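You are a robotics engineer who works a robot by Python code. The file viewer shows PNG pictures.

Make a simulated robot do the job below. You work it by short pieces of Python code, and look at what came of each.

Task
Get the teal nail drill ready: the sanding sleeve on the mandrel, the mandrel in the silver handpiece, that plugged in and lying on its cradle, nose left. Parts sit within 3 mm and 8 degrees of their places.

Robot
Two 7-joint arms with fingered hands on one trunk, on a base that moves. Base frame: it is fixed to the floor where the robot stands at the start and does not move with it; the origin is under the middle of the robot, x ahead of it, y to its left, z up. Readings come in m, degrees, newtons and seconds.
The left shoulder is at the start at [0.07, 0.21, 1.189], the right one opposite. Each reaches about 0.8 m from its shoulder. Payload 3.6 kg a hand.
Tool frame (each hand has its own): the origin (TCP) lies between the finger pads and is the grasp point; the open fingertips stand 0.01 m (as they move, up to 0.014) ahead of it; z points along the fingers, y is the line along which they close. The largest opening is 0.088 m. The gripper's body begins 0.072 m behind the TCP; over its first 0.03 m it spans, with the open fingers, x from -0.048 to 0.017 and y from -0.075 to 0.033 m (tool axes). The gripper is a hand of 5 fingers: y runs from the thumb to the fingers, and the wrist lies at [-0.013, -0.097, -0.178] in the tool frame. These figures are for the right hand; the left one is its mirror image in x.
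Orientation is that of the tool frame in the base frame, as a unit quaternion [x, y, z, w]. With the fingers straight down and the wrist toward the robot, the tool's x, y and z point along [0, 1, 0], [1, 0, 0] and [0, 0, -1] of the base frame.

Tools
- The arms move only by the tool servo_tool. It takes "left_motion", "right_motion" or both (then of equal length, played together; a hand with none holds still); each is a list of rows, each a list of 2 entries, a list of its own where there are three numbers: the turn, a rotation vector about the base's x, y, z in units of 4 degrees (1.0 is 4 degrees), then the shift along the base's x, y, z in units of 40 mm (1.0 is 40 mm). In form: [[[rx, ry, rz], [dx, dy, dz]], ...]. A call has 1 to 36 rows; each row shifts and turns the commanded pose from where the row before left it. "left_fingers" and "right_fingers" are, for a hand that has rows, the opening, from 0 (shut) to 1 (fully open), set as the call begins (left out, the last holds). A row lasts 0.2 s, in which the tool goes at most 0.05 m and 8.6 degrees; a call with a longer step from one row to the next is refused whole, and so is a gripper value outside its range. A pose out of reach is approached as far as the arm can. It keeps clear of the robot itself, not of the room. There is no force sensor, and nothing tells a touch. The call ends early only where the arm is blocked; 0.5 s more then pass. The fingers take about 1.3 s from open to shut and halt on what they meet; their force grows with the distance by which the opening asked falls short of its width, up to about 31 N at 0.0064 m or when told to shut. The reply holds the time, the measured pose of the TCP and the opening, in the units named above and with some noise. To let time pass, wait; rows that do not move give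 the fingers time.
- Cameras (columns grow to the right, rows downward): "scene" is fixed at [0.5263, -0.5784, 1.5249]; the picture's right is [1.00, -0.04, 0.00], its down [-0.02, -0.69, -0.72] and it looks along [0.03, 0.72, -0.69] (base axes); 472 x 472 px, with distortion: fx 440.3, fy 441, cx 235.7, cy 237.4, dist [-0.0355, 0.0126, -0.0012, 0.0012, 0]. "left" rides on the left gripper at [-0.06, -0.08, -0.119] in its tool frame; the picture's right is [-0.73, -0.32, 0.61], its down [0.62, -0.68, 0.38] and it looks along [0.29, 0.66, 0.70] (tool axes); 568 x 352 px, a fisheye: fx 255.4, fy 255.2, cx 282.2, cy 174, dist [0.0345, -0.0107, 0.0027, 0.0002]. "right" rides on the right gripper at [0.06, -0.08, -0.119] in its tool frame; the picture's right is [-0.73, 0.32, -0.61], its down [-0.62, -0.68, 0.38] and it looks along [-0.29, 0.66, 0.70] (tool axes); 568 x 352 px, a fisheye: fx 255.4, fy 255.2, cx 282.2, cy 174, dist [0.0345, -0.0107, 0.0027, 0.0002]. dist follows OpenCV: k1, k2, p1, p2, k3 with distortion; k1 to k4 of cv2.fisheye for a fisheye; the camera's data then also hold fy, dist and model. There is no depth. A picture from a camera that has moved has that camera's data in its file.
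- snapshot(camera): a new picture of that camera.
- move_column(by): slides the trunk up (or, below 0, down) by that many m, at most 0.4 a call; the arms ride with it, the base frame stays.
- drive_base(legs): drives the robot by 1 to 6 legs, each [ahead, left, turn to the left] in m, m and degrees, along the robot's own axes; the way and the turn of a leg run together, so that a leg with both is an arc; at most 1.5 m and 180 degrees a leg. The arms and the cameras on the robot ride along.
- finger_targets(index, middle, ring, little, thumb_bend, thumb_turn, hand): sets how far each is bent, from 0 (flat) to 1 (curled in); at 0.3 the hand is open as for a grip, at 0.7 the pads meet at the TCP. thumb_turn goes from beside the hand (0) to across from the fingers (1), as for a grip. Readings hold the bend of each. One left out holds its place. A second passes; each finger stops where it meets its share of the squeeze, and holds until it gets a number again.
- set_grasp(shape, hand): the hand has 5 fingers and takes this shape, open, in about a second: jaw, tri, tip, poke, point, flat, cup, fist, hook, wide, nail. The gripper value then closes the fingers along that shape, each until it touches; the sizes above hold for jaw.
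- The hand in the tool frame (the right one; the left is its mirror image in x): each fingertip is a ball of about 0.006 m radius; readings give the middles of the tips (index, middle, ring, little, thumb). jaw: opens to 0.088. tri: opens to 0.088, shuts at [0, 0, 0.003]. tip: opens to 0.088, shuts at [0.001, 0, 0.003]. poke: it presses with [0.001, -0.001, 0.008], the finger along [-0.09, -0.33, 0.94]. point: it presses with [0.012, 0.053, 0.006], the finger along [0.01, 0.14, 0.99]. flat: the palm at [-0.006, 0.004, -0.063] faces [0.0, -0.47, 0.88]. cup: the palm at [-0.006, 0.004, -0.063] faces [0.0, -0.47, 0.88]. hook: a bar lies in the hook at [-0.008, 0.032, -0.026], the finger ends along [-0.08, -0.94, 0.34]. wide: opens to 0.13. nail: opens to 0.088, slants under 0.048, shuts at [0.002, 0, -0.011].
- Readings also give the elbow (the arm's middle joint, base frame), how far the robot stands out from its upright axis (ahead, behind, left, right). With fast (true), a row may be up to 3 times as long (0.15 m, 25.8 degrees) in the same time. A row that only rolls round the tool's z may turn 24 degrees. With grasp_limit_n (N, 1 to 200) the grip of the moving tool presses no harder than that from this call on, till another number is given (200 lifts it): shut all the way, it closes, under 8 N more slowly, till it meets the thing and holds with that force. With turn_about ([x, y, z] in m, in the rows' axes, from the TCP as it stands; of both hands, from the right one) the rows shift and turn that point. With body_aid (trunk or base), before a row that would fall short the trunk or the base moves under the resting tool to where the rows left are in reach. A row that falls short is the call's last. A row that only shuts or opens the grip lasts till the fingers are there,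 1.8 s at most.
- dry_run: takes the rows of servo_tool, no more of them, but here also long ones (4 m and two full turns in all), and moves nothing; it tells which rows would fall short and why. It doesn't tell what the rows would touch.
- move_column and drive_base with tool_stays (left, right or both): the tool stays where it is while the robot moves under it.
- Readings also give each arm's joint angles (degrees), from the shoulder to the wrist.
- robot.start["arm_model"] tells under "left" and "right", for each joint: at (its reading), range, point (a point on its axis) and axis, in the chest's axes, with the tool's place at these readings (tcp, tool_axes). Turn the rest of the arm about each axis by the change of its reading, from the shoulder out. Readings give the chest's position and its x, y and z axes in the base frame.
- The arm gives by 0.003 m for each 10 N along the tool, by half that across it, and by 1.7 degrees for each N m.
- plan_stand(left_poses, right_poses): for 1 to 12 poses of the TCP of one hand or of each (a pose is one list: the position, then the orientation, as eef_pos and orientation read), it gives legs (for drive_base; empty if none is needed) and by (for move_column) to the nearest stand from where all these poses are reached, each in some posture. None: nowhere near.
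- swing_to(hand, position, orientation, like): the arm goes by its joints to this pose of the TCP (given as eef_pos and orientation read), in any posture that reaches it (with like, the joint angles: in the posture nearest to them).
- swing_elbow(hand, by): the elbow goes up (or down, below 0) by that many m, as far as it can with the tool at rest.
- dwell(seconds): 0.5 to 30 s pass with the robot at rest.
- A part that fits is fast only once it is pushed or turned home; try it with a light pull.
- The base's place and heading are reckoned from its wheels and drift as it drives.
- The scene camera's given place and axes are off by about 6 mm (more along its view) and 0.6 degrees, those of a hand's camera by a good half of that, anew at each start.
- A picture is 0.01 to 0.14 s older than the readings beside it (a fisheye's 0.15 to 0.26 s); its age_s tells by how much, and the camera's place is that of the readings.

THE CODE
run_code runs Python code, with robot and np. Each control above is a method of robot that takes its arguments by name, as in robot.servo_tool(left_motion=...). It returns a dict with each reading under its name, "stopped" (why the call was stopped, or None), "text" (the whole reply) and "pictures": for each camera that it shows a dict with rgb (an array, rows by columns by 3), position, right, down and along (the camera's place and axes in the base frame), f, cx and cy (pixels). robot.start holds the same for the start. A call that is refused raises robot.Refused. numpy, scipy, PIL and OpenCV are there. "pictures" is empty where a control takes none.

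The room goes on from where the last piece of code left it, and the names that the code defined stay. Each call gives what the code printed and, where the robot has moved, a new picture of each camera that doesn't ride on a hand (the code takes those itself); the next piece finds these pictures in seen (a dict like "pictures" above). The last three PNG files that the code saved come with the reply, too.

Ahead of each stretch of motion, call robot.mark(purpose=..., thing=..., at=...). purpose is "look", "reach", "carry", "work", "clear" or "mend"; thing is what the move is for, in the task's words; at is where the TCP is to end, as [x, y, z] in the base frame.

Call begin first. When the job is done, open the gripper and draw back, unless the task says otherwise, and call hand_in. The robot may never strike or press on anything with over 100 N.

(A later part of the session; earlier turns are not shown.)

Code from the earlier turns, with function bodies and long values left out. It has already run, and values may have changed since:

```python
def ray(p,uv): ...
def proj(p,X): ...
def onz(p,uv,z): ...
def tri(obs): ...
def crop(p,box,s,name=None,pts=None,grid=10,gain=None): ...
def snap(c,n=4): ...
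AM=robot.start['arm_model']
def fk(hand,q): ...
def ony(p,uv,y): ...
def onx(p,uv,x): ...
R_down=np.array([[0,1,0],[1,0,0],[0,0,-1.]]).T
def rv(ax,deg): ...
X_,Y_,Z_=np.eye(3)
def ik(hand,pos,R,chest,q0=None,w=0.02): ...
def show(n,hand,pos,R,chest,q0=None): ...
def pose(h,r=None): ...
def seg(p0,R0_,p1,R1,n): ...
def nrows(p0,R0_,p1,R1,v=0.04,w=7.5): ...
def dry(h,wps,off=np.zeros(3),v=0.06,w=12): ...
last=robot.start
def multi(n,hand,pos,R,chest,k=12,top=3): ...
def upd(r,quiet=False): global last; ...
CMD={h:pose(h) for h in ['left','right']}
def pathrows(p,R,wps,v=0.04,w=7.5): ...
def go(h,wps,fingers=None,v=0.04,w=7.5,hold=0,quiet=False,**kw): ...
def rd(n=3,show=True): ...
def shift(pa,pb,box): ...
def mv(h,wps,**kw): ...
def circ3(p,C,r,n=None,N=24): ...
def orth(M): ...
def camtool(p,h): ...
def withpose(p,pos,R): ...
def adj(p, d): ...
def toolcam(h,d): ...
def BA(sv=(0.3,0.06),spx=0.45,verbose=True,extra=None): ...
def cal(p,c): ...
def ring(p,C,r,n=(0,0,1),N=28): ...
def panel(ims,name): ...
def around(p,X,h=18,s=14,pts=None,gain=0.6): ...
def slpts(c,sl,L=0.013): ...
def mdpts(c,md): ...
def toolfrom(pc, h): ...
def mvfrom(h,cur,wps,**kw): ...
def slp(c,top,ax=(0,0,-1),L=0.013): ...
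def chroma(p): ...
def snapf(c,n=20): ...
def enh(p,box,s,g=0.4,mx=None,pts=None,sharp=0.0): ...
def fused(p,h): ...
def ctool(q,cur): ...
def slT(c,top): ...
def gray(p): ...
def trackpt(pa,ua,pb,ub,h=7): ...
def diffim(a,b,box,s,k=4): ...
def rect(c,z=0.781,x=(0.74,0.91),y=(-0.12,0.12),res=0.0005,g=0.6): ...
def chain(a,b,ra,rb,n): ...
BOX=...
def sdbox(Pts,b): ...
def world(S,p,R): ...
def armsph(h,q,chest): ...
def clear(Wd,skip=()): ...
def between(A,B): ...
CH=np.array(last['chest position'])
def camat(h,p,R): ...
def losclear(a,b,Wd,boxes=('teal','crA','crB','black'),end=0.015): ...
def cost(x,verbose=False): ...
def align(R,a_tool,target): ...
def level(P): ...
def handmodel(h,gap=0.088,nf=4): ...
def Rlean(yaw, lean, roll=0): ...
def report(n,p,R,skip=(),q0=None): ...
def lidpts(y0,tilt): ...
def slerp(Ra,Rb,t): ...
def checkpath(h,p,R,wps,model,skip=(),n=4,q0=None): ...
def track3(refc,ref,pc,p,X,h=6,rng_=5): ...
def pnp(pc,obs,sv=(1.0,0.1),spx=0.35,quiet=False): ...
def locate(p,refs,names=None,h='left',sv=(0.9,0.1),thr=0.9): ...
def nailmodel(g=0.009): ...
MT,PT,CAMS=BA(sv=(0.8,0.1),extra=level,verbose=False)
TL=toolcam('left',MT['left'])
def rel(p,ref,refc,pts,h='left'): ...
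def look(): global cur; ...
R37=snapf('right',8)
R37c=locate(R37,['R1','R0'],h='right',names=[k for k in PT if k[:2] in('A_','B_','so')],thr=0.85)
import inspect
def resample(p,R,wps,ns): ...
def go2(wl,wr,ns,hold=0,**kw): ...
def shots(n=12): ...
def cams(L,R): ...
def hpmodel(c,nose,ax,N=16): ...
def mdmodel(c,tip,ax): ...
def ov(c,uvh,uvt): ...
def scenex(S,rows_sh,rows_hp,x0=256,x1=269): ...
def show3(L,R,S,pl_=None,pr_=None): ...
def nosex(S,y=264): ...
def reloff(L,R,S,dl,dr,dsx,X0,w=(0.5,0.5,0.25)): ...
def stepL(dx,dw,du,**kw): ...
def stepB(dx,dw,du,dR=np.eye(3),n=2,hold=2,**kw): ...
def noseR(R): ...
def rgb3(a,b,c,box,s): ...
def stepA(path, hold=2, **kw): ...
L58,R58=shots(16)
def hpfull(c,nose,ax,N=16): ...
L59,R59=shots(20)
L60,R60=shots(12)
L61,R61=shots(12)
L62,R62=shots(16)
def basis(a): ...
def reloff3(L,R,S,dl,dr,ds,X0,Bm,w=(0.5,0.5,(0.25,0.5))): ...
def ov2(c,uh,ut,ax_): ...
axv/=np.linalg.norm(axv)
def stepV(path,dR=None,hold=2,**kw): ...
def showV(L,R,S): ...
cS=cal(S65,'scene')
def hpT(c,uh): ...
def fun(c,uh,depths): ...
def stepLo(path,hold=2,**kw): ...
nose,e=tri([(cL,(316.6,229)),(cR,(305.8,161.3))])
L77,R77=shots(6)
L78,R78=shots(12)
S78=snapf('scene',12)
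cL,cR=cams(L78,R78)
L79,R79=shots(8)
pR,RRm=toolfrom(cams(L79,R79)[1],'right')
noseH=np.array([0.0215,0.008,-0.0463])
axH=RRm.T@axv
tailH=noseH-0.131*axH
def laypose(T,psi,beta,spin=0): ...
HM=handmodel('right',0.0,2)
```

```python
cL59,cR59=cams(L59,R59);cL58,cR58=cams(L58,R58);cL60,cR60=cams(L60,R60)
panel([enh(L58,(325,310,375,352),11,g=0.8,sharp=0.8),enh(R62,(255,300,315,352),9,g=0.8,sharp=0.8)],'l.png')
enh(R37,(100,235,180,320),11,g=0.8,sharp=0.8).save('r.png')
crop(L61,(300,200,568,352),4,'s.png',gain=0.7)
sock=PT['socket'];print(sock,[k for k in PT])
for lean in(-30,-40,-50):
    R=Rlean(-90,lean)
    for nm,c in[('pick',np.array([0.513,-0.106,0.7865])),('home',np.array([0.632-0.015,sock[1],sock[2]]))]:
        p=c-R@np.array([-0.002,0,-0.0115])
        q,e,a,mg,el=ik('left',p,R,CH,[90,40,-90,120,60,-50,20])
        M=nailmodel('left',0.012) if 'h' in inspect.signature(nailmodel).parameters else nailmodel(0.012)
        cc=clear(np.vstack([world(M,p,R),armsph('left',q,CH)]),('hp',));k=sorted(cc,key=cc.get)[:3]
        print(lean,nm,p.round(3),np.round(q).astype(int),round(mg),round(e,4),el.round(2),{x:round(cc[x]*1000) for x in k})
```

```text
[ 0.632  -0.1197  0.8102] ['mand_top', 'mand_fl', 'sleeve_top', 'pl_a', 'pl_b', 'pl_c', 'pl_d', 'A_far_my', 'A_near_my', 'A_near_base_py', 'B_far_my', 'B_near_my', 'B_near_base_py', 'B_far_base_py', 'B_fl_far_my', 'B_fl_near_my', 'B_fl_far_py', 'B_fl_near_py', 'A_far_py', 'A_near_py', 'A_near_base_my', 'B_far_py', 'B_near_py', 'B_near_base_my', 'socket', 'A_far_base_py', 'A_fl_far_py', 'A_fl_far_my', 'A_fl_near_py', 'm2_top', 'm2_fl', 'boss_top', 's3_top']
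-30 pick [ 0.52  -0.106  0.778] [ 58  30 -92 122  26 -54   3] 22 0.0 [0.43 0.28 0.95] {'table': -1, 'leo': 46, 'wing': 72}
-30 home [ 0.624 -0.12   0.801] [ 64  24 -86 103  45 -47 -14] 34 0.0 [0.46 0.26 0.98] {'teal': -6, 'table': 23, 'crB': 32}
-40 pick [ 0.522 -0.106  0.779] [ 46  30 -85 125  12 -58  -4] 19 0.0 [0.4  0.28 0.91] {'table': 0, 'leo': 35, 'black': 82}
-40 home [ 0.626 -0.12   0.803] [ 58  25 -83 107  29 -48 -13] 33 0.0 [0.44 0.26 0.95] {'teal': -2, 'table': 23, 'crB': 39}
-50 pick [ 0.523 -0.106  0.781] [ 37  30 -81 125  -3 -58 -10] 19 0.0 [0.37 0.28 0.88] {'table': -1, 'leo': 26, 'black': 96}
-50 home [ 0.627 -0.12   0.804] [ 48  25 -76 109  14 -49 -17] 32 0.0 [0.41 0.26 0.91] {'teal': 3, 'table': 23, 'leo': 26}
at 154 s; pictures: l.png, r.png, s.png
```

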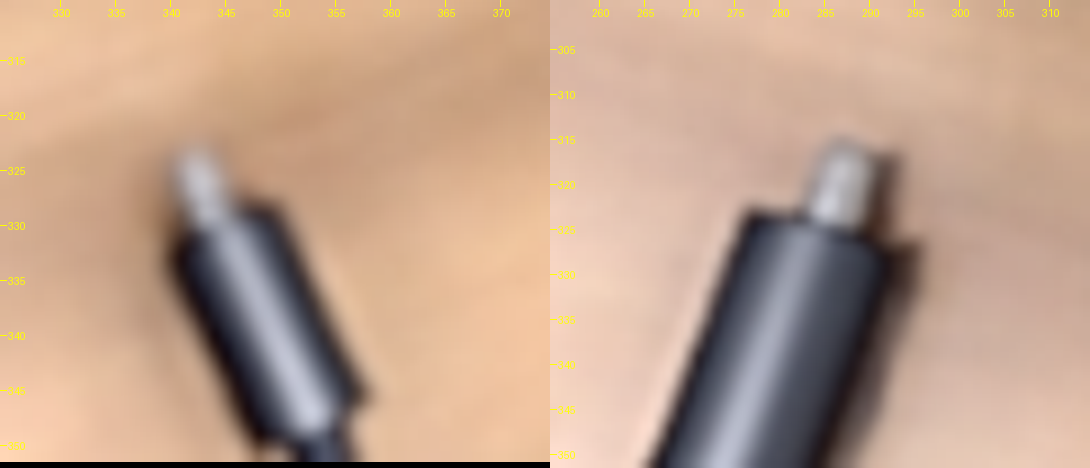

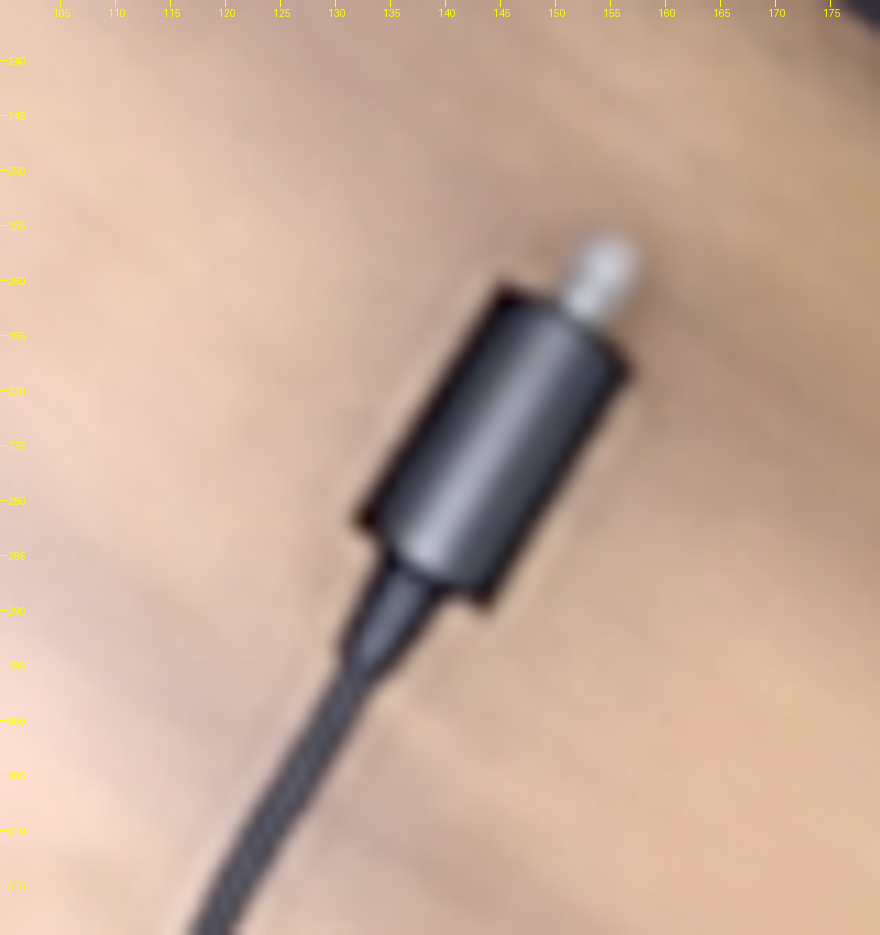

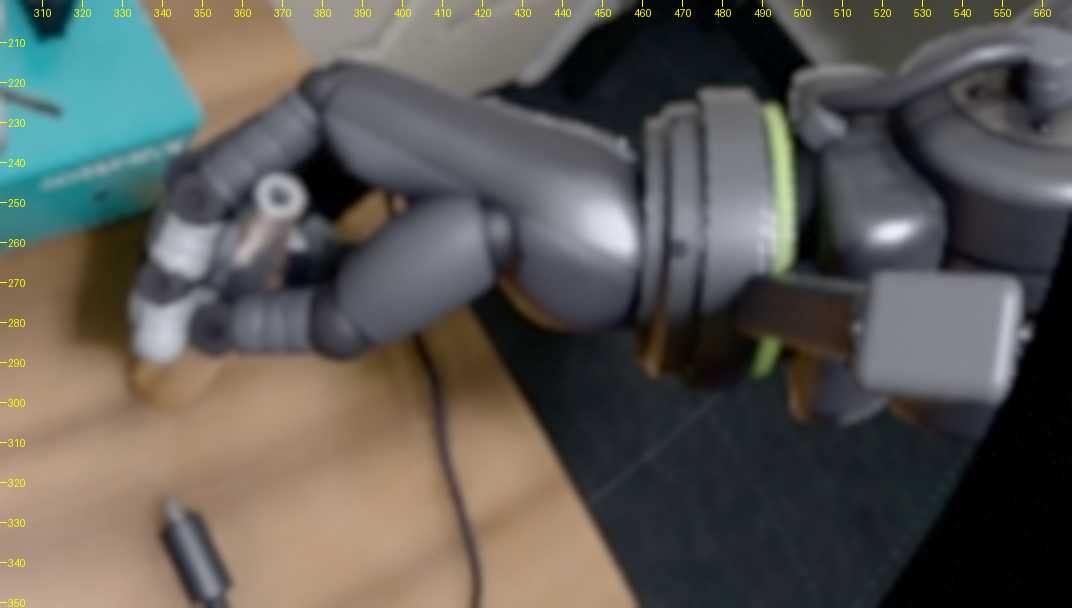

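```python
cR62=cams(L62,R62)[1];cL58=cams(L58,R58)[0]
zc=0.7865
for nm,c,pts in[('R37',R37c,[(155.7,256.3),(151.2,264),(137.5,286)]),('L58',cL58,[(341.8,323),(344.6,330.5),(353,348)]),('R62',cR62,[(287.6,315.3),(284.3,325.2)])]:
    print(nm,[onz(c,u,zc).round(4).tolist() for u in pts])
print(tri([(cL58,(344.6,330.5)),(cR62,(284.3,325.2)),(R37c,(151.2,264))]))
print([k+': '+str(last[k]) for k in last if 'allow' in k])
rng=np.random.default_rng(0)
def iks(h,p,R,chest,n=14):
    lo,hi=np.array(AM[h]['range']).T;out=[]
    for q0 in [last[h+'_joint angles']]+[lo+(hi-lo)*rng.random(7) for _ in range(n)]:
        q,e,a,mg,el=ik(h,p,R,chest,q0)
        if e<0.001 and a<0.5 and not any(np.abs(q-o[0]).max()<8 for o in out): out.append((q,mg,el))
    return [(np.round(q).astype(int).tolist(),round(m),el.round(2).tolist()) for q,m,el in sorted(out,key=lambda o:-o[1])[:3]]
for h,yaw in[('left',90),('right',-90)]:
    for dz in(0,0.12):
        for p in[(0.515,-0.106,0.776),(0.617,-0.12,0.80)]:
            print(h,dz,p,iks(h,np.array(p),rv(Z_,yaw)@R_down,np.array(CH)+[0,0,dz],8))
```

```text
R37 [[0.5374, -0.1058, 0.7865], [0.5283, -0.106, 0.7865], [0.5024, -0.1058, 0.7865]]
L58 [[0.537, -0.1065, 0.7865], [0.5269, -0.1057, 0.7865], [0.5024, -0.1059, 0.7865]]
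R62 [[0.5369, -0.1061, 0.7865], [0.5282, -0.1062, 0.7865]]
(array([ 0.5278, -0.106 ,  0.7863]), [[-0.1, -0.7], [-0.4, 0.4], [-0.3, 0.4]])
["left joints allow a turn about the tool's z of: [110.0, -110.0]"]
left 0 (0.515, -0.106, 0.776) []
left 0 (0.617, -0.12, 0.8) []
left 0.12 (0.515, -0.106, 0.776) []
left 0.12 (0.617, -0.12, 0.8) []
right 0 (0.515, -0.106, 0.776) []
right 0 (0.617, -0.12, 0.8) [([108, -8, -143, 81, 113, -78, 161], 3, [0.49, -0.2, 1.18]), ([108, -8, -142, 81, -68, 78, -19], 3, [0.49, -0.2, 1.17])]
right 0.12 (0.515, -0.106, 0.776) [([86, -10, -141, 84, -86, 76, 3], 5, [0.49, -0.2, 1.18])]
right 0.12 (0.617, -0.12, 0.8) [([86, -8, -140, 65, 97, -79, 163], 2, [0.49, -0.2, 1.18])]
at 154 s; pictures: none, as the robot has not moved
```

```python
PINCH=np.array([-0.002,0,-0.0115]);LEAN=-32;RP=Rlean(-90,LEAN);NM=nailmodel(0.012)
def lefthand(c):
    p=np.array(c)-RP@PINCH;q=ik('left',p,RP,CH,[60,25,-85,110,35,-50,-10])[0];return np.vstack([world(NM,p,RP),armsph('left',q,CH)])
LH1=lefthand([0.51,-0.106,0.787]);LH2=lefthand([0.614,sock[1],sock[2]]);LH3=lefthand([0.60,sock[1],sock[2]])
HPS=np.array([[*(tailH+s*axH),0.011 if s<0.1 else 0.006] for s in np.linspace(0.01,0.15,9)])
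HMR=np.vstack([handmodel('right',0.0,2),HPS])
def segclear(a,b,S):
    d=b-a;t=np.clip((S[:,:3]-a)@d/(d@d),0,1);return (np.linalg.norm(a+t[:,None]*d-S[:,:3],axis=1)-S[:,3]).min()
res=[];scam=np.array(cS['position']);tp=sock+[-0.004,0,0]
for yaw in(0,-15,-30,-45):
  for roll in(45,60,75,90):
    R=rv(Z_,yaw)@rv(X_,roll)@R_down
    for x in(0.64,0.66,0.68,0.70,0.72):
      for y in(-0.18,-0.195,-0.21,-0.225):
        t=R@tailH;p=np.array([x,y,0.7965-t[2]]);T=p+t
        if T[1]<-0.235: continue
        H=world(HMR,p,R);c=clear(H,('hp','table'))
        if min(c.values())<0.012 or min(between(H,LH1),between(H,LH2))<0.02: continue
        cam=camat('right',p,R);uv=proj(cam,sock);v=cam['position']-sock;dist=np.linalg.norm(v)
        if not(50<uv[0]<520 and 25<uv[1]<325): continue
        occ=min(segclear(cam['position']-0.035*v/dist,tp,np.vstack([H[:len(HM)-4],H[len(HM):]])),segclear(cam['position'],tp,LH3))
        sc=segclear(scam,tp,H)
        res.append((yaw,roll,p.round(3),round(dist,3),round(np.degrees(np.arctan2(v[2],-v[1]))),round(np.degrees(np.arcsin(-v[0]/dist))),uv.round(),round(occ,3),round(sc,3),R))
print(len(res))
res=[r_ for r_ in res if r_[7]>0.004]
for r_ in sorted(res,key=lambda r_:r_[4]+100*r_[3])[:14]:
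    q,e,a,mg,el=ik('right',r_[2],r_[-1],CH,last['right_joint angles']);print(r_[:-1],np.round(q).astype(int),round(mg),round(e,3),el.round(2))
```

```text
62
(0, 90, array([ 0.66 , -0.225,  0.877]), np.float64(0.266), 29, 11, array([252., 308.]), np.float64(0.007), np.float64(0.057)) [ 56  61 -89  91  35  33 122] 48 0.0 [ 0.34 -0.52  1.01]
(0, 90, array([ 0.64 , -0.225,  0.877]), np.float64(0.27), 29, 15, array([259., 290.]), np.float64(0.006), np.float64(0.047)) [ 53  64 -86  96  36  32 120] 48 0.0 [ 0.32 -0.53  1.01]
(0, 90, array([ 0.66 , -0.21 ,  0.877]), np.float64(0.253), 31, 12, array([260., 308.]), np.float64(0.006), np.float64(0.047)) [ 56  60 -88  92  37  31 120] 50 0.0 [ 0.34 -0.52  1.  ]
(0, 90, array([ 0.64 , -0.21 ,  0.877]), np.float64(0.258), 31, 16, array([268., 290.]), np.float64(0.005), np.float64(0.035)) [ 53  63 -86  97  38  30 117] 47 0.0 [ 0.33 -0.53  1.  ]
(0, 75, array([ 0.68 , -0.225,  0.883]), np.float64(0.266), 38, 7, array([218., 315.]), np.float64(0.005), np.float64(0.061)) [  74   62 -103   93   28   22  127] 44 0.0 [ 0.35 -0.52  1.05]
(0, 60, array([ 0.7  , -0.225,  0.884]), np.float64(0.261), 46, 2, array([179., 317.]), np.float64(0.006), np.float64(0.027)) [  95   57 -124   94   24   13  132] 23 0.0 [ 0.38 -0.51  1.1 ]
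(0, 60, array([ 0.7  , -0.21 ,  0.884]), np.float64(0.251), 49, 3, array([190., 322.]), np.float64(0.005), np.float64(0.015)) [  95   56 -123   95   29   11  128] 24 0.0 [ 0.39 -0.51  1.1 ]
at 154 s; pictures: none, as the robot has not moved
```

```python
RW=rv(X_,90)@R_down;pW=np.array([0.652,-0.217,0.879])
PLUG=np.array([0.510,-0.106,0.7865]);pHov=PLUG+[0,0,0.035]-RP@PINCH
pl,Rl=CMD['left'];pr,Rr=CMD['right']
wlA=[(pl+0.035*axv,Rl),(np.array([0.56,-0.07,1.0]),slerp(Rl,RP,0.25)),(np.array([0.535,-0.065,0.96]),slerp(Rl,RP,0.6)),(np.array([0.52,-0.085,0.91]),slerp(Rl,RP,0.9))]
wrA=[(pr,Rr),(pr+[0.002,-0.035,0.014],slerp(Rr,RW,0.2)),(np.array([0.595,-0.195,0.886]),slerp(Rr,RW,0.7)),(pW,RW)]
def check2(wl,wr,ML,MRr,n=3):
    a,b=CMD['left'],CMD['right'];ql,qr=last['left_joint angles'],last['right_joint angles']
    for (p1,R1),(p2,R2) in zip(wl,wr):
        for t in np.linspace(0,1,n+1)[1:]:
            pa,Ra=a[0]+(p1-a[0])*t,slerp(a[1],R1,t);pb,Rb=b[0]+(p2-b[0])*t,slerp(b[1],R2,t)
            ql,e1,_,m1,_=ik('left',pa,Ra,CH,ql);qr,e2,_,m2,_=ik('right',pb,Rb,CH,qr)
            A=np.vstack([world(ML,pa,Ra),armsph('left',ql,CH)]);Bb=np.vstack([world(MRr,pb,Rb),armsph('right',qr,CH)])
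            ca,cb=clear(A,('hp',)),clear(Bb,('hp',));ka,kb=min(ca,key=ca.get),min(cb,key=cb.get)
            print(pa.round(3),pb.round(3),'m',round(m1),round(m2),round(max(e1,e2),3),'between',round(between(A,Bb)*1000),ka,round(ca[ka]*1000),kb,round(cb[kb]*1000))
        a,b=(p1,R1),(p2,R2)
check2(wlA,wrA,handmodel('left',0.03,2),HMR)
check2([(pHov,RP)],[(pW,RW)],NM,HMR,1)
dry('right',wrA[1:]);dry('left',wlA+[(pHov,RP),(pHov-[0,0,0.035],RP),(pHov+[0.105,-0.014,-0.011],RP)]);
```

```text
[ 0.58  -0.107  0.955] [ 0.571 -0.092  0.867] m 29 14 0.0 between 15 teal 109 table 4
[ 0.58  -0.105  0.967] [ 0.571 -0.092  0.867] m 29 14 0.0 between 24 crB 119 table 4
[ 0.581 -0.104  0.978] [ 0.571 -0.092  0.867] m 29 14 0.0 between 34 crB 128 table 4
[ 0.574 -0.093  0.985] [ 0.572 -0.104  0.872] m 27 14 0.0 between 35 crB 139 table 8
[ 0.567 -0.081  0.993] [ 0.572 -0.115  0.877] m 24 15 0.0 between 50 crB 150 table 11
[ 0.56 -0.07  1.  ] [ 0.573 -0.127  0.882] m 21 15 0.0 between 71 teal 160 table 15
[ 0.552 -0.068  0.987] [ 0.58  -0.15   0.883] m 18 19 0.0 between 92 teal 152 table 14
[ 0.543 -0.067  0.973] [ 0.588 -0.172  0.884] m 15 24 0.0 between 111 teal 145 table 15
[ 0.535 -0.065  0.96 ] [ 0.595 -0.195  0.886] m 12 30 0.0 between 125 teal 139 table 18
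[ 0.53  -0.072  0.943] [ 0.614 -0.202  0.884] m 11 36 0.0 between 128 teal 130 table 17
[ 0.525 -0.078  0.927] [ 0.633 -0.21   0.881] m 10 36 0.0 between 135 teal 123 table 16
[ 0.52  -0.085  0.91 ] [ 0.652 -0.217  0.879] m 10 33 0.0 between 149 teal 118 table 16
[ 0.518 -0.106  0.813] [ 0.652 -0.217  0.879] m 17 50 0.0 between 130 table 34 table 16
5 every row is in reach
right fingertips at the last pose, as now bent (base frame): [[0.65, -0.218, 0.885], [0.653, -0.22, 0.872], [0.647, -0.263, 0.859], [0.646, -0.268, 0.849], [0.659, -0.219, 0.88]]
12 every row is in reach
left fingertips at the last pose, as now bent (base frame): [[0.617, -0.121, 0.792], [0.629, -0.122, 0.8], [0.612, -0.116, 0.853], [0.617, -0.115, 0.863], [0.622, -0.117, 0.796]]
at 154 s; pictures: scene
```

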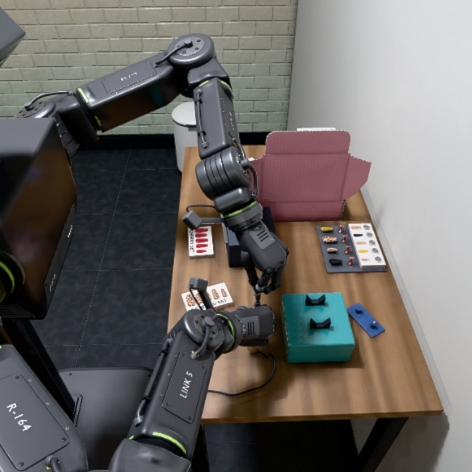

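```python
robot.mark(purpose='clear',thing='mandrel in the silver handpiece',at=[round(float(x),3) for x in wlA[0][0]])
r=go2(wlA[:1],wrA[:1],[2],hold=0)
R80=snapf('right',8);R80['tool']=pose('right')
robot.mark(purpose='reach',thing='plug (the right hand holds the silver handpiece aside)',at=[round(float(x),3) for x in pHov])
r=go2(wlA[1:],wrA[1:],[3,5,4],hold=1)
print(r['time'],r['right_fingertips'],r['right_bend'])
L81,R81=shots(8)
panel([enh(R80,(275,95,335,185),7,g=0.7,sharp=0.8),enh(R81,(275,95,335,185),7,g=0.7,sharp=0.8)],'s.png')
crop(R81,(0,0,568,352),2,'r.png',grid=20,gain=0.7);crop(L81,(0,0,568,352),2,'l.png',grid=20,gain=0.7)
```

```text
left stopped None pos [ 0.5794 -0.1047  0.9764] err mm [-1.3 -0.5 -1.8] deg [ 0.16  0.17 -0.1 ] gap 0.0 q [109.9, 28.0, -102.5, 115.0, 77.1, -48.7, 53.0]
right stopped None pos [ 0.5716 -0.091   0.8684] err mm [0.6 1.  0.9] deg [ 0.15 -0.14  0.12] gap 0.0089 q [87.9, 52.4, -113.2, 130.4, 15.6, -37.5, 132.6]
left stopped None pos [ 0.5193 -0.0851  0.9089] err mm [-0.7 -0.1 -1.1] deg [ 0.11 -0.11  0.04] gap 0.0 q [104.9, 30.7, -110.6, 135.2, 42.6, -47.8, 32.5]
right stopped None pos [ 0.6514 -0.2177  0.8783] err mm [-0.6 -0.7 -0.7] deg [ 0.34 -0.23  0.11] gap 0.0091 q [31.7, 58.6, -55.3, 95.0, 4.7, 26.6, 143.3]
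159.6 [[0.0049, -0.004, -0.0017], [-0.0086, -0.0001, -0.0041], [-0.0212, -0.0056, -0.0469], [-0.031, -0.0068, -0.0517], [0.0004, 0.0055, -0.0044]] [0.75, 0.74, 0.95, 0.96, 0.8, 1.0]
at 162 s; pictures: scene, s.png, r.png, l.png
```

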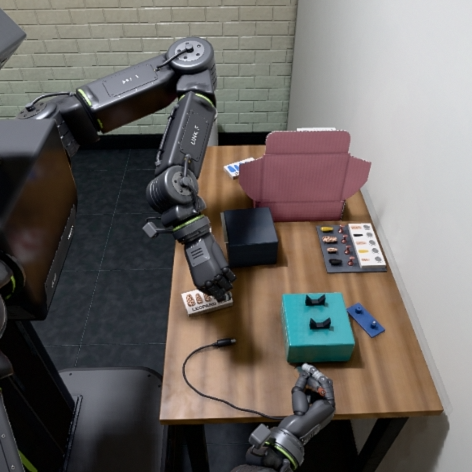

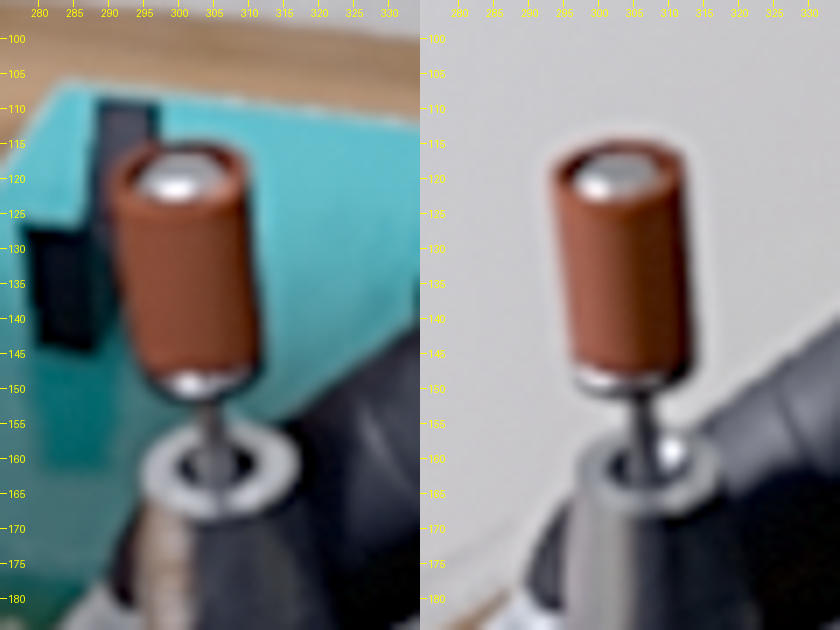

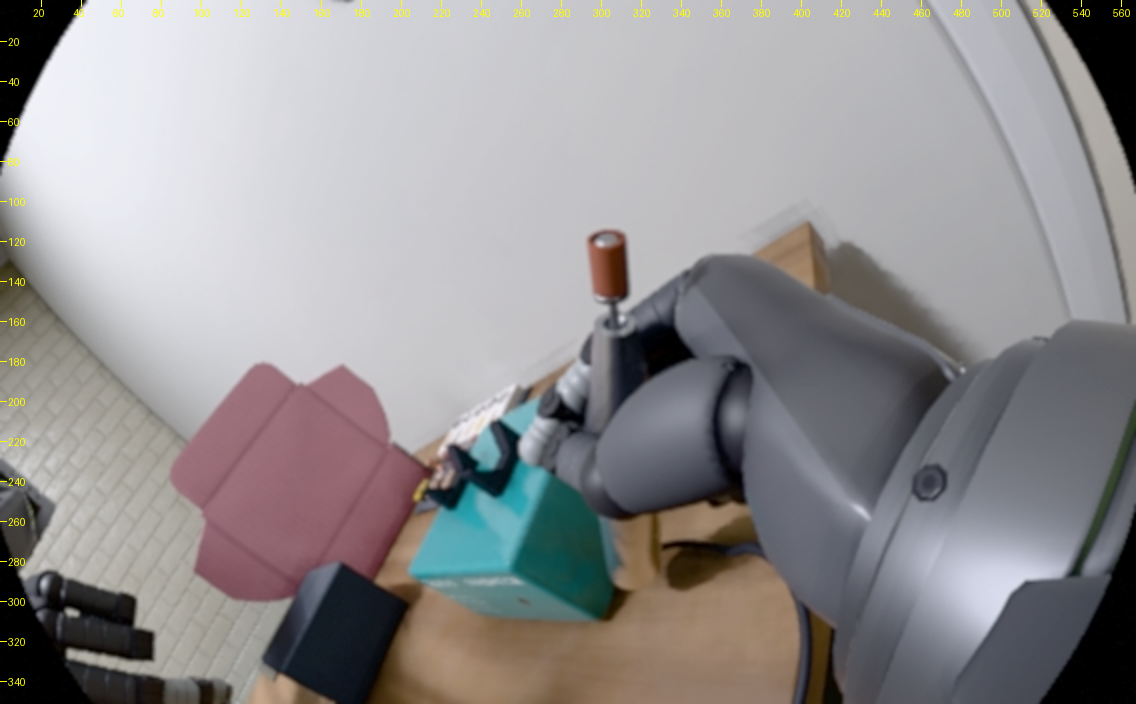

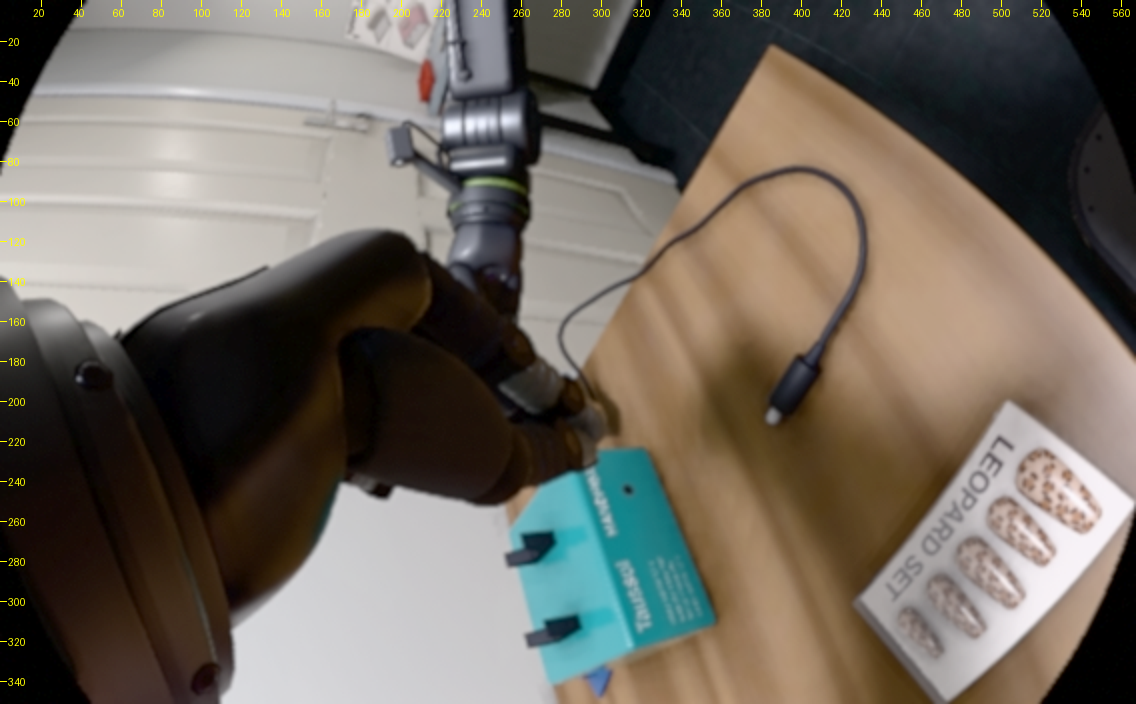

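```python
r=robot.set_grasp(shape='nail',hand='left');upd(r,True)
r=go('left',[((0.517,-0.102,0.85),RP),(pHov,RP)],fingers=0.27,v=0.022,hold=3,grasp_limit_n=8)
print(r['time'],r['left_fingertips'],r['left_bend'],r['right_finger_gap'])
L82,R82=shots(12);S82=snapf('scene',12)
cL,cR=cams(L82,R82)
def plugmodel(c,f,a=X_,N=14): return np.vstack([ring(c,f+s*a,r_,a,N) for s,r_ in[(0.0092,0.002),(0,0.006),(-0.0255,0.006)]])
PF=np.array([0.528,-0.106,0.7865])
enh(L82,(230,110,400,270),6,g=0.6,sharp=0.6,pts=plugmodel(cL,PF)).save('l.png')
enh(R82,(120,260,320,352),5,g=0.7,sharp=0.6).save('r.png')
enh(S82,(170,280,300,425),7,g=0.6,sharp=0.6).save('s.png')
```

```text
left rows 8 stopped None pos [ 0.5163 -0.1071  0.8124] err mm [-1.5 -1.1 -0.4] deg [ 0.19 -0.16  0.17] gap 0.0246 q [88.8, 24.1, -116.8, 127.9, 20.7, -49.3, 34.1]
{"left joints allow a turn about the tool's z of": [40.0, -40.0]}
167.5 [[-0.002, 0.0177, -0.0106], [0.0077, -0.0033, -0.0395], [0.021, -0.0067, -0.0466], [0.0299, -0.0062, -0.0526], [-0.0007, -0.0194, -0.0119]] [0.7, 0.93, 0.95, 0.96, 0.5, 1.0] 0.009
at 168 s; pictures: scene, l.png, r.png, s.png
```

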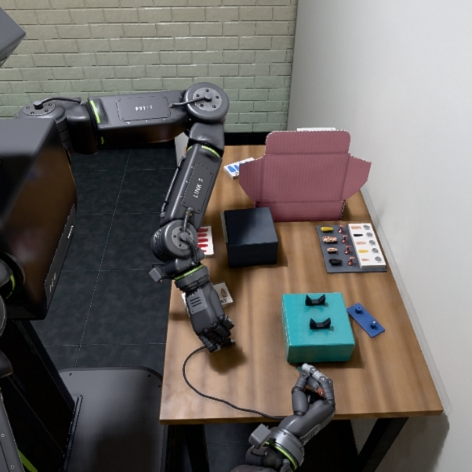

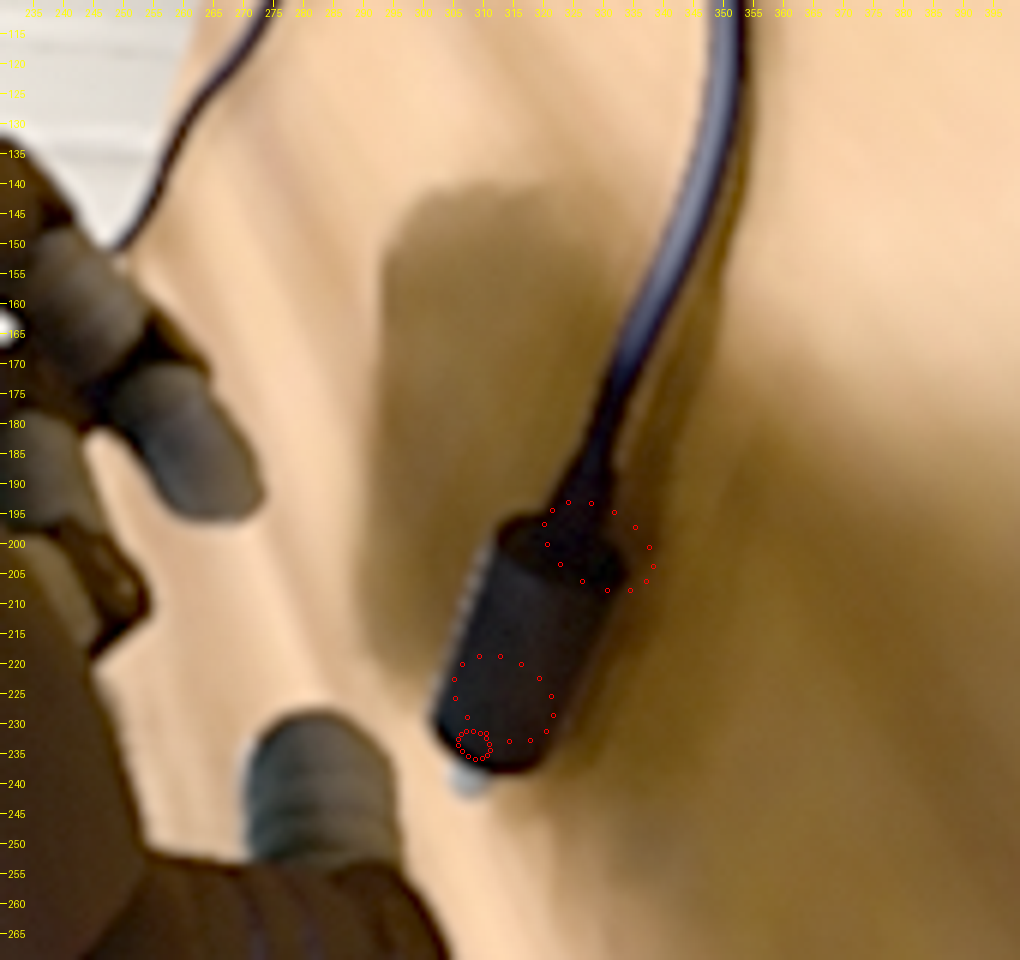

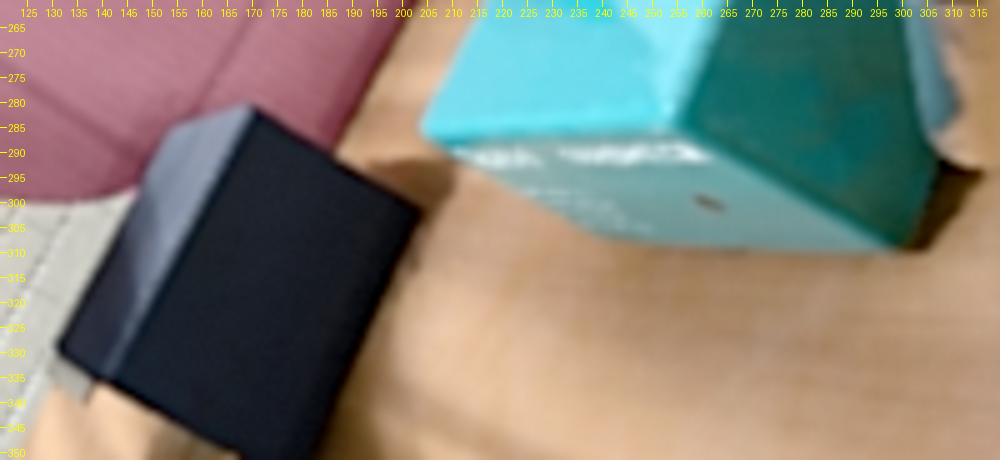

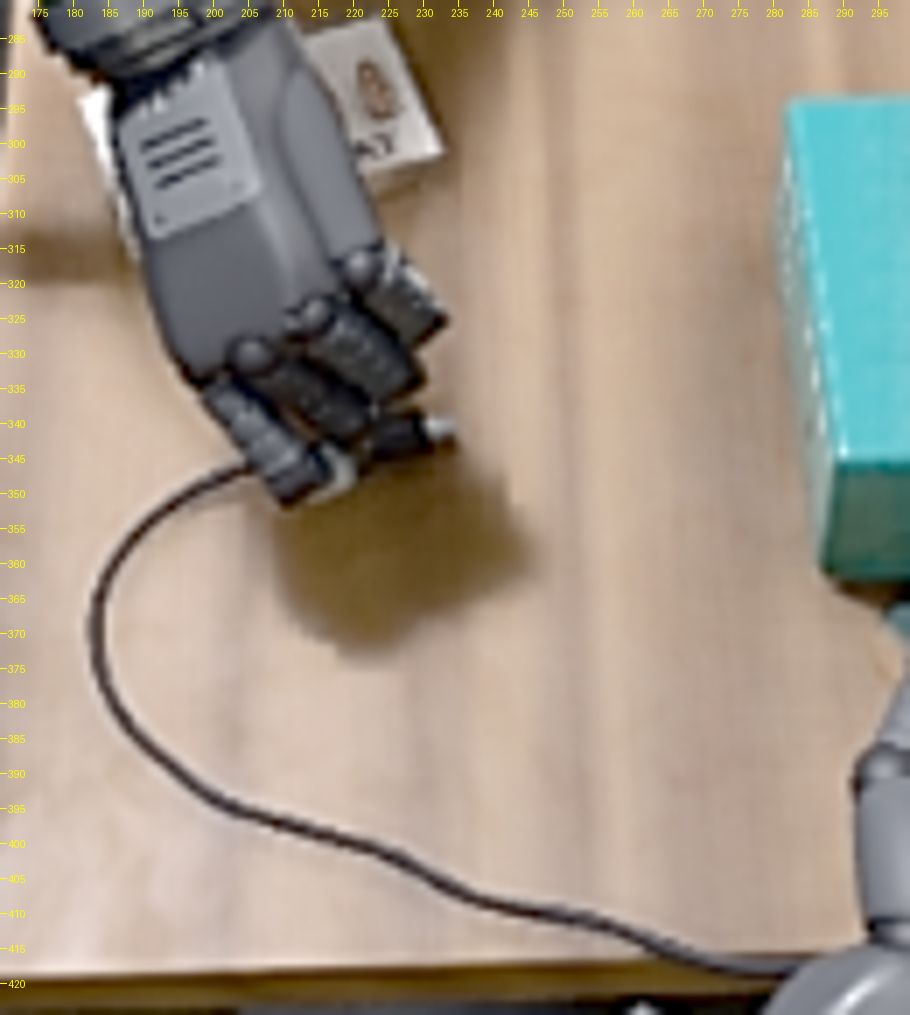

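```python
cL81=cams(L81,R81)[0];cS=cal(S82,'scene')
panel([enh(L81,(372,160,422,220),12,g=0.7,sharp=0.8,pts=plugmodel(cL81,PF)),enh(L82,(292,180,345,248),11,g=0.5,sharp=0.8,pts=plugmodel(cL,PF))],'l.png')
sc=seen['scene']
panel([enh(S82,(208,328,244,356),16,g=0.7,sharp=0.8,pts=plugmodel(cS,PF))],'s.png')
panel([enh(L81,(296,215,366,320),8,g=0.8,sharp=0.8,pts=proj(cL81,[sock,(0.632,-0.149,0.842),(0.632,-0.149,0.78),(0.632,-0.033,0.842),(0.632,-0.033,0.78)])),enh(R82,(195,270,310,320),6,g=0.8,sharp=0.8,pts=proj(cR,[sock,(0.632,-0.149,0.842),(0.632,-0.149,0.78),(0.632,-0.033,0.842),(0.632,-0.033,0.78)]))],'r.png')
print(toolfrom(cL,'left')[0],pose('left')[0],toolfrom(cL81,'left')[0])
```

```text
[ 0.5164 -0.1066  0.8128] [ 0.5163 -0.1071  0.8124] [ 0.5197 -0.0847  0.9098]
at 168 s; pictures: l.png, s.png, r.png
```

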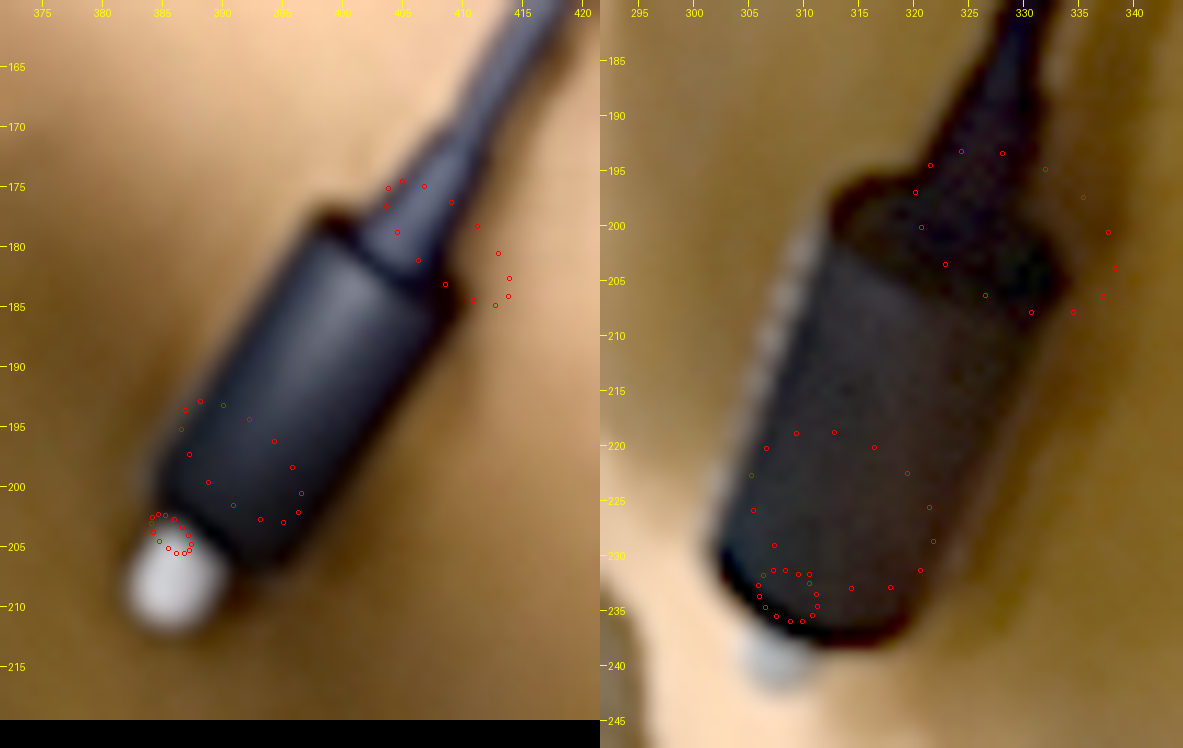

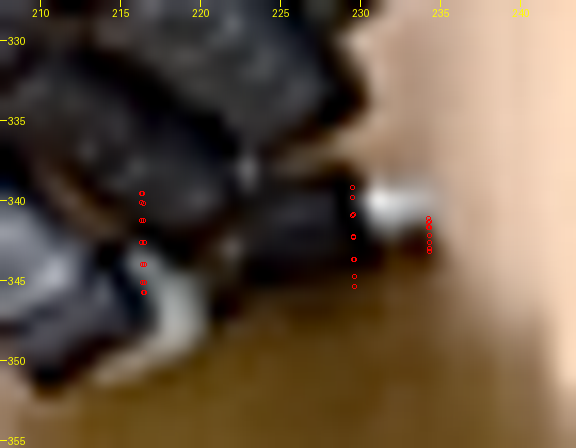

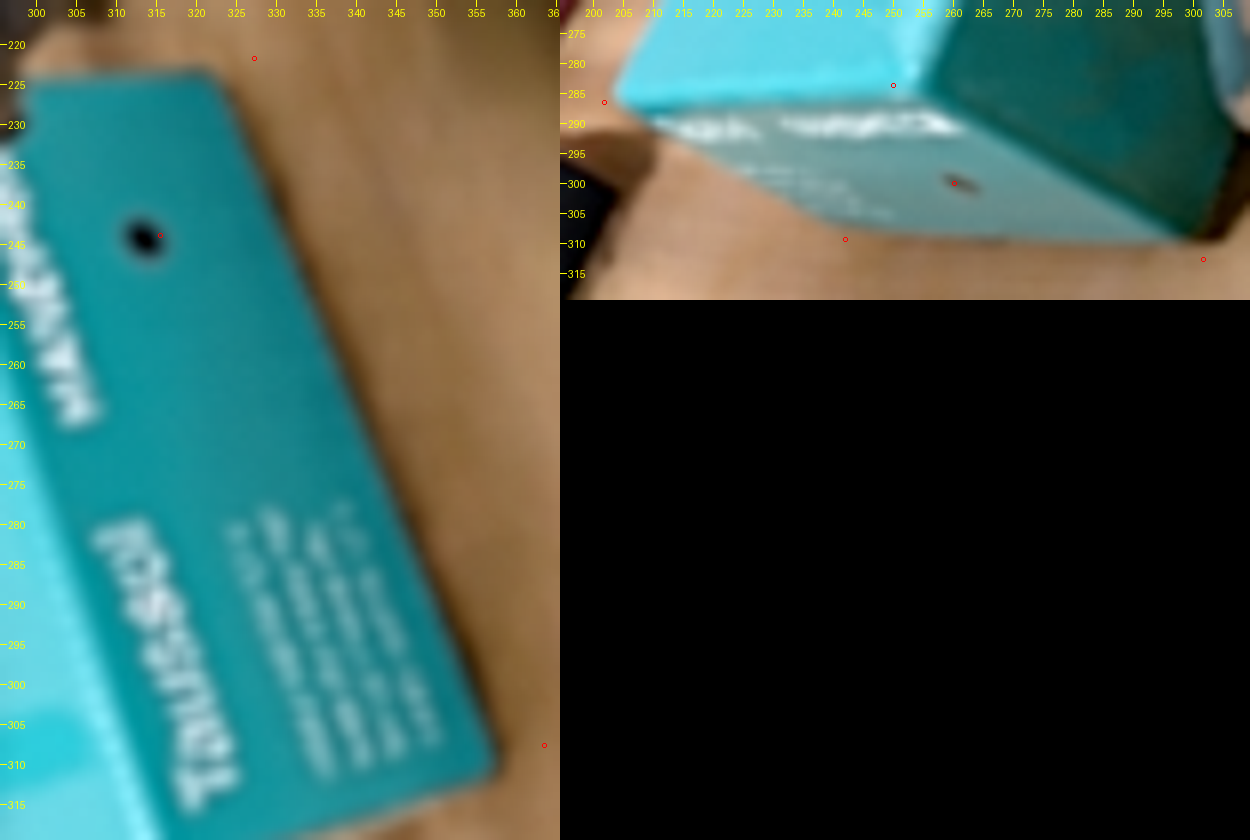

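```python
rear,e1=tri([(cL,(323,202.3)),(cL81,(403.8,181.5))]);front,e2=tri([(cL,(311.3,229.8)),(cL81,(390,203.3))]);print(rear,e1,front,e2,np.linalg.norm(front-rear))
for z in(0.7865,0.788):
    a,b=onz(cL,(323,202.3),z),onz(cL,(311.3,229.8),z);print(z,a,b,np.degrees(np.arctan2(*(b-a)[1::-1])),np.linalg.norm(b-a))
    a,b=onz(cL81,(403.8,181.5),z),onz(cL81,(390,203.3),z);print(z,a,b,np.degrees(np.arctan2(*(b-a)[1::-1])),np.linalg.norm(b-a))
print(onz(cS,(234.5,340.2),0.7865),onz(cS,(230,341),0.7865))
print(tri([(cL81,(313.5,244.2)),(cR,(261.2,300))]),onx(cL81,(313.5,244.2),0.632),onx(cR,(261.2,300),0.632))
pa=(front-rear)*[1,1,0];pa/=np.linalg.norm(pa)
tips=np.array(last['left_fingertips'])
enh(L82,(240,150,350,265),9,g=0.5,sharp=0.8,pts=np.vstack([plugmodel(cL,front,pa),proj(TL,tips[[0,4]])])).save('l.png')
```

```text
[ 0.5069 -0.1081  0.7879] [[0.1, 0.5], [-0.1, -0.3]] [ 0.5318 -0.1041  0.7871] [[0.5, 1.7], [-0.3, -1.2]] 0.025301328704947397
0.7865 [ 0.5083 -0.1097  0.7865] [ 0.5323 -0.1058  0.7865] 9.15257299468991 0.024288377064236828
0.7865 [ 0.5077 -0.1085  0.7865] [ 0.5327 -0.1033  0.7865] 11.816568356026483 0.02545305801848039
0.788 [ 0.5066 -0.1083  0.788 ] [ 0.5302 -0.1045  0.788 ] 9.152572994689866 0.02388730132626492
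0.788 [ 0.507  -0.1078  0.788 ] [ 0.5317 -0.1026  0.788 ] 11.81656835602662 0.02525424774923698
[ 0.5377 -0.1015  0.7865] [ 0.5289 -0.103   0.7865]
(array([ 0.6329, -0.1208,  0.8109]), [[0.9, -0.6], [-0.6, -1.1]]) [ 0.632  -0.1197  0.8131] [ 0.632  -0.1216  0.8103]
at 168 s; pictures: l.png
```

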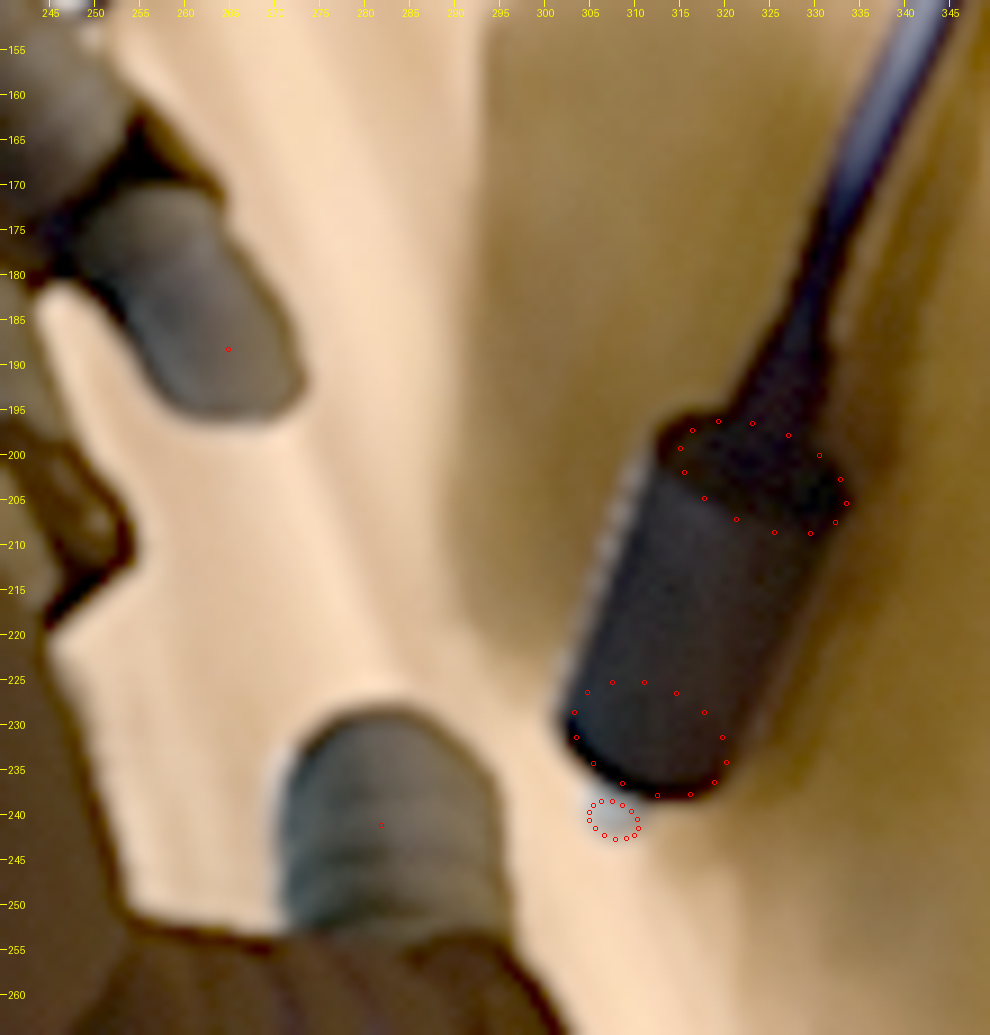

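```python
PINCH=np.array([-0.0014,-0.0008,-0.0113]);RP2=Rlean(-80,LEAN)
cur=toolfrom(cL,'left');bias=CMD['left'][0]-cur[0];print(bias)
pc_=np.array([0.5146,-0.1069,0.7872]);pG=pc_-RP2@PINCH+bias*[0.6,0.6,0]
robot.mark(purpose='reach',thing='plug',at=[round(float(x),3) for x in pG])
r=go('left',[(pG+[0,0,0.012],RP2),(pG+[0,0,0.003],RP2),(pG,RP2)],v=0.012,hold=2)
print(r['time'],r['left_fingertips'])
L83=snapf('left',12);L83['tool']=pose('left');S83=snapf('scene',12)
c83=cal(fused(L83,'left'),'left');print(toolfrom(c83,'left')[0])
tips=np.array(last['left_fingertips'])
enh(L83,(235,150,335,265),9,g=0.5,sharp=0.8,pts=np.vstack([plugmodel(c83,front,pa),proj(TL,tips[[0,4]])])).save('l.png')
enh(S83,(195,315,255,375),14,g=0.6,sharp=0.8).save('s.png')
```

```text
[0.0014 0.0006 0.    ]
left rows 6 stopped None pos [ 0.5208 -0.1073  0.7784] err mm [-1.8 -1.2  0. ] deg [ 0.19  0.09 -0.28] gap 0.0242 q [80.9, 21.3, -115.8, 124.0, 15.0, -58.5, 40.2]
{"left joints allow a turn about the tool's z of": [50.0, -30.0]}
169.4 [[-0.002, 0.0177, -0.0106], [0.0077, -0.0033, -0.0395], [0.021, -0.0067, -0.0466], [0.0299, -0.0062, -0.0526], [-0.0007, -0.0194, -0.0119]]
[ 0.5214 -0.1068  0.7789]
at 169 s; pictures: scene, l.png, s.png
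```

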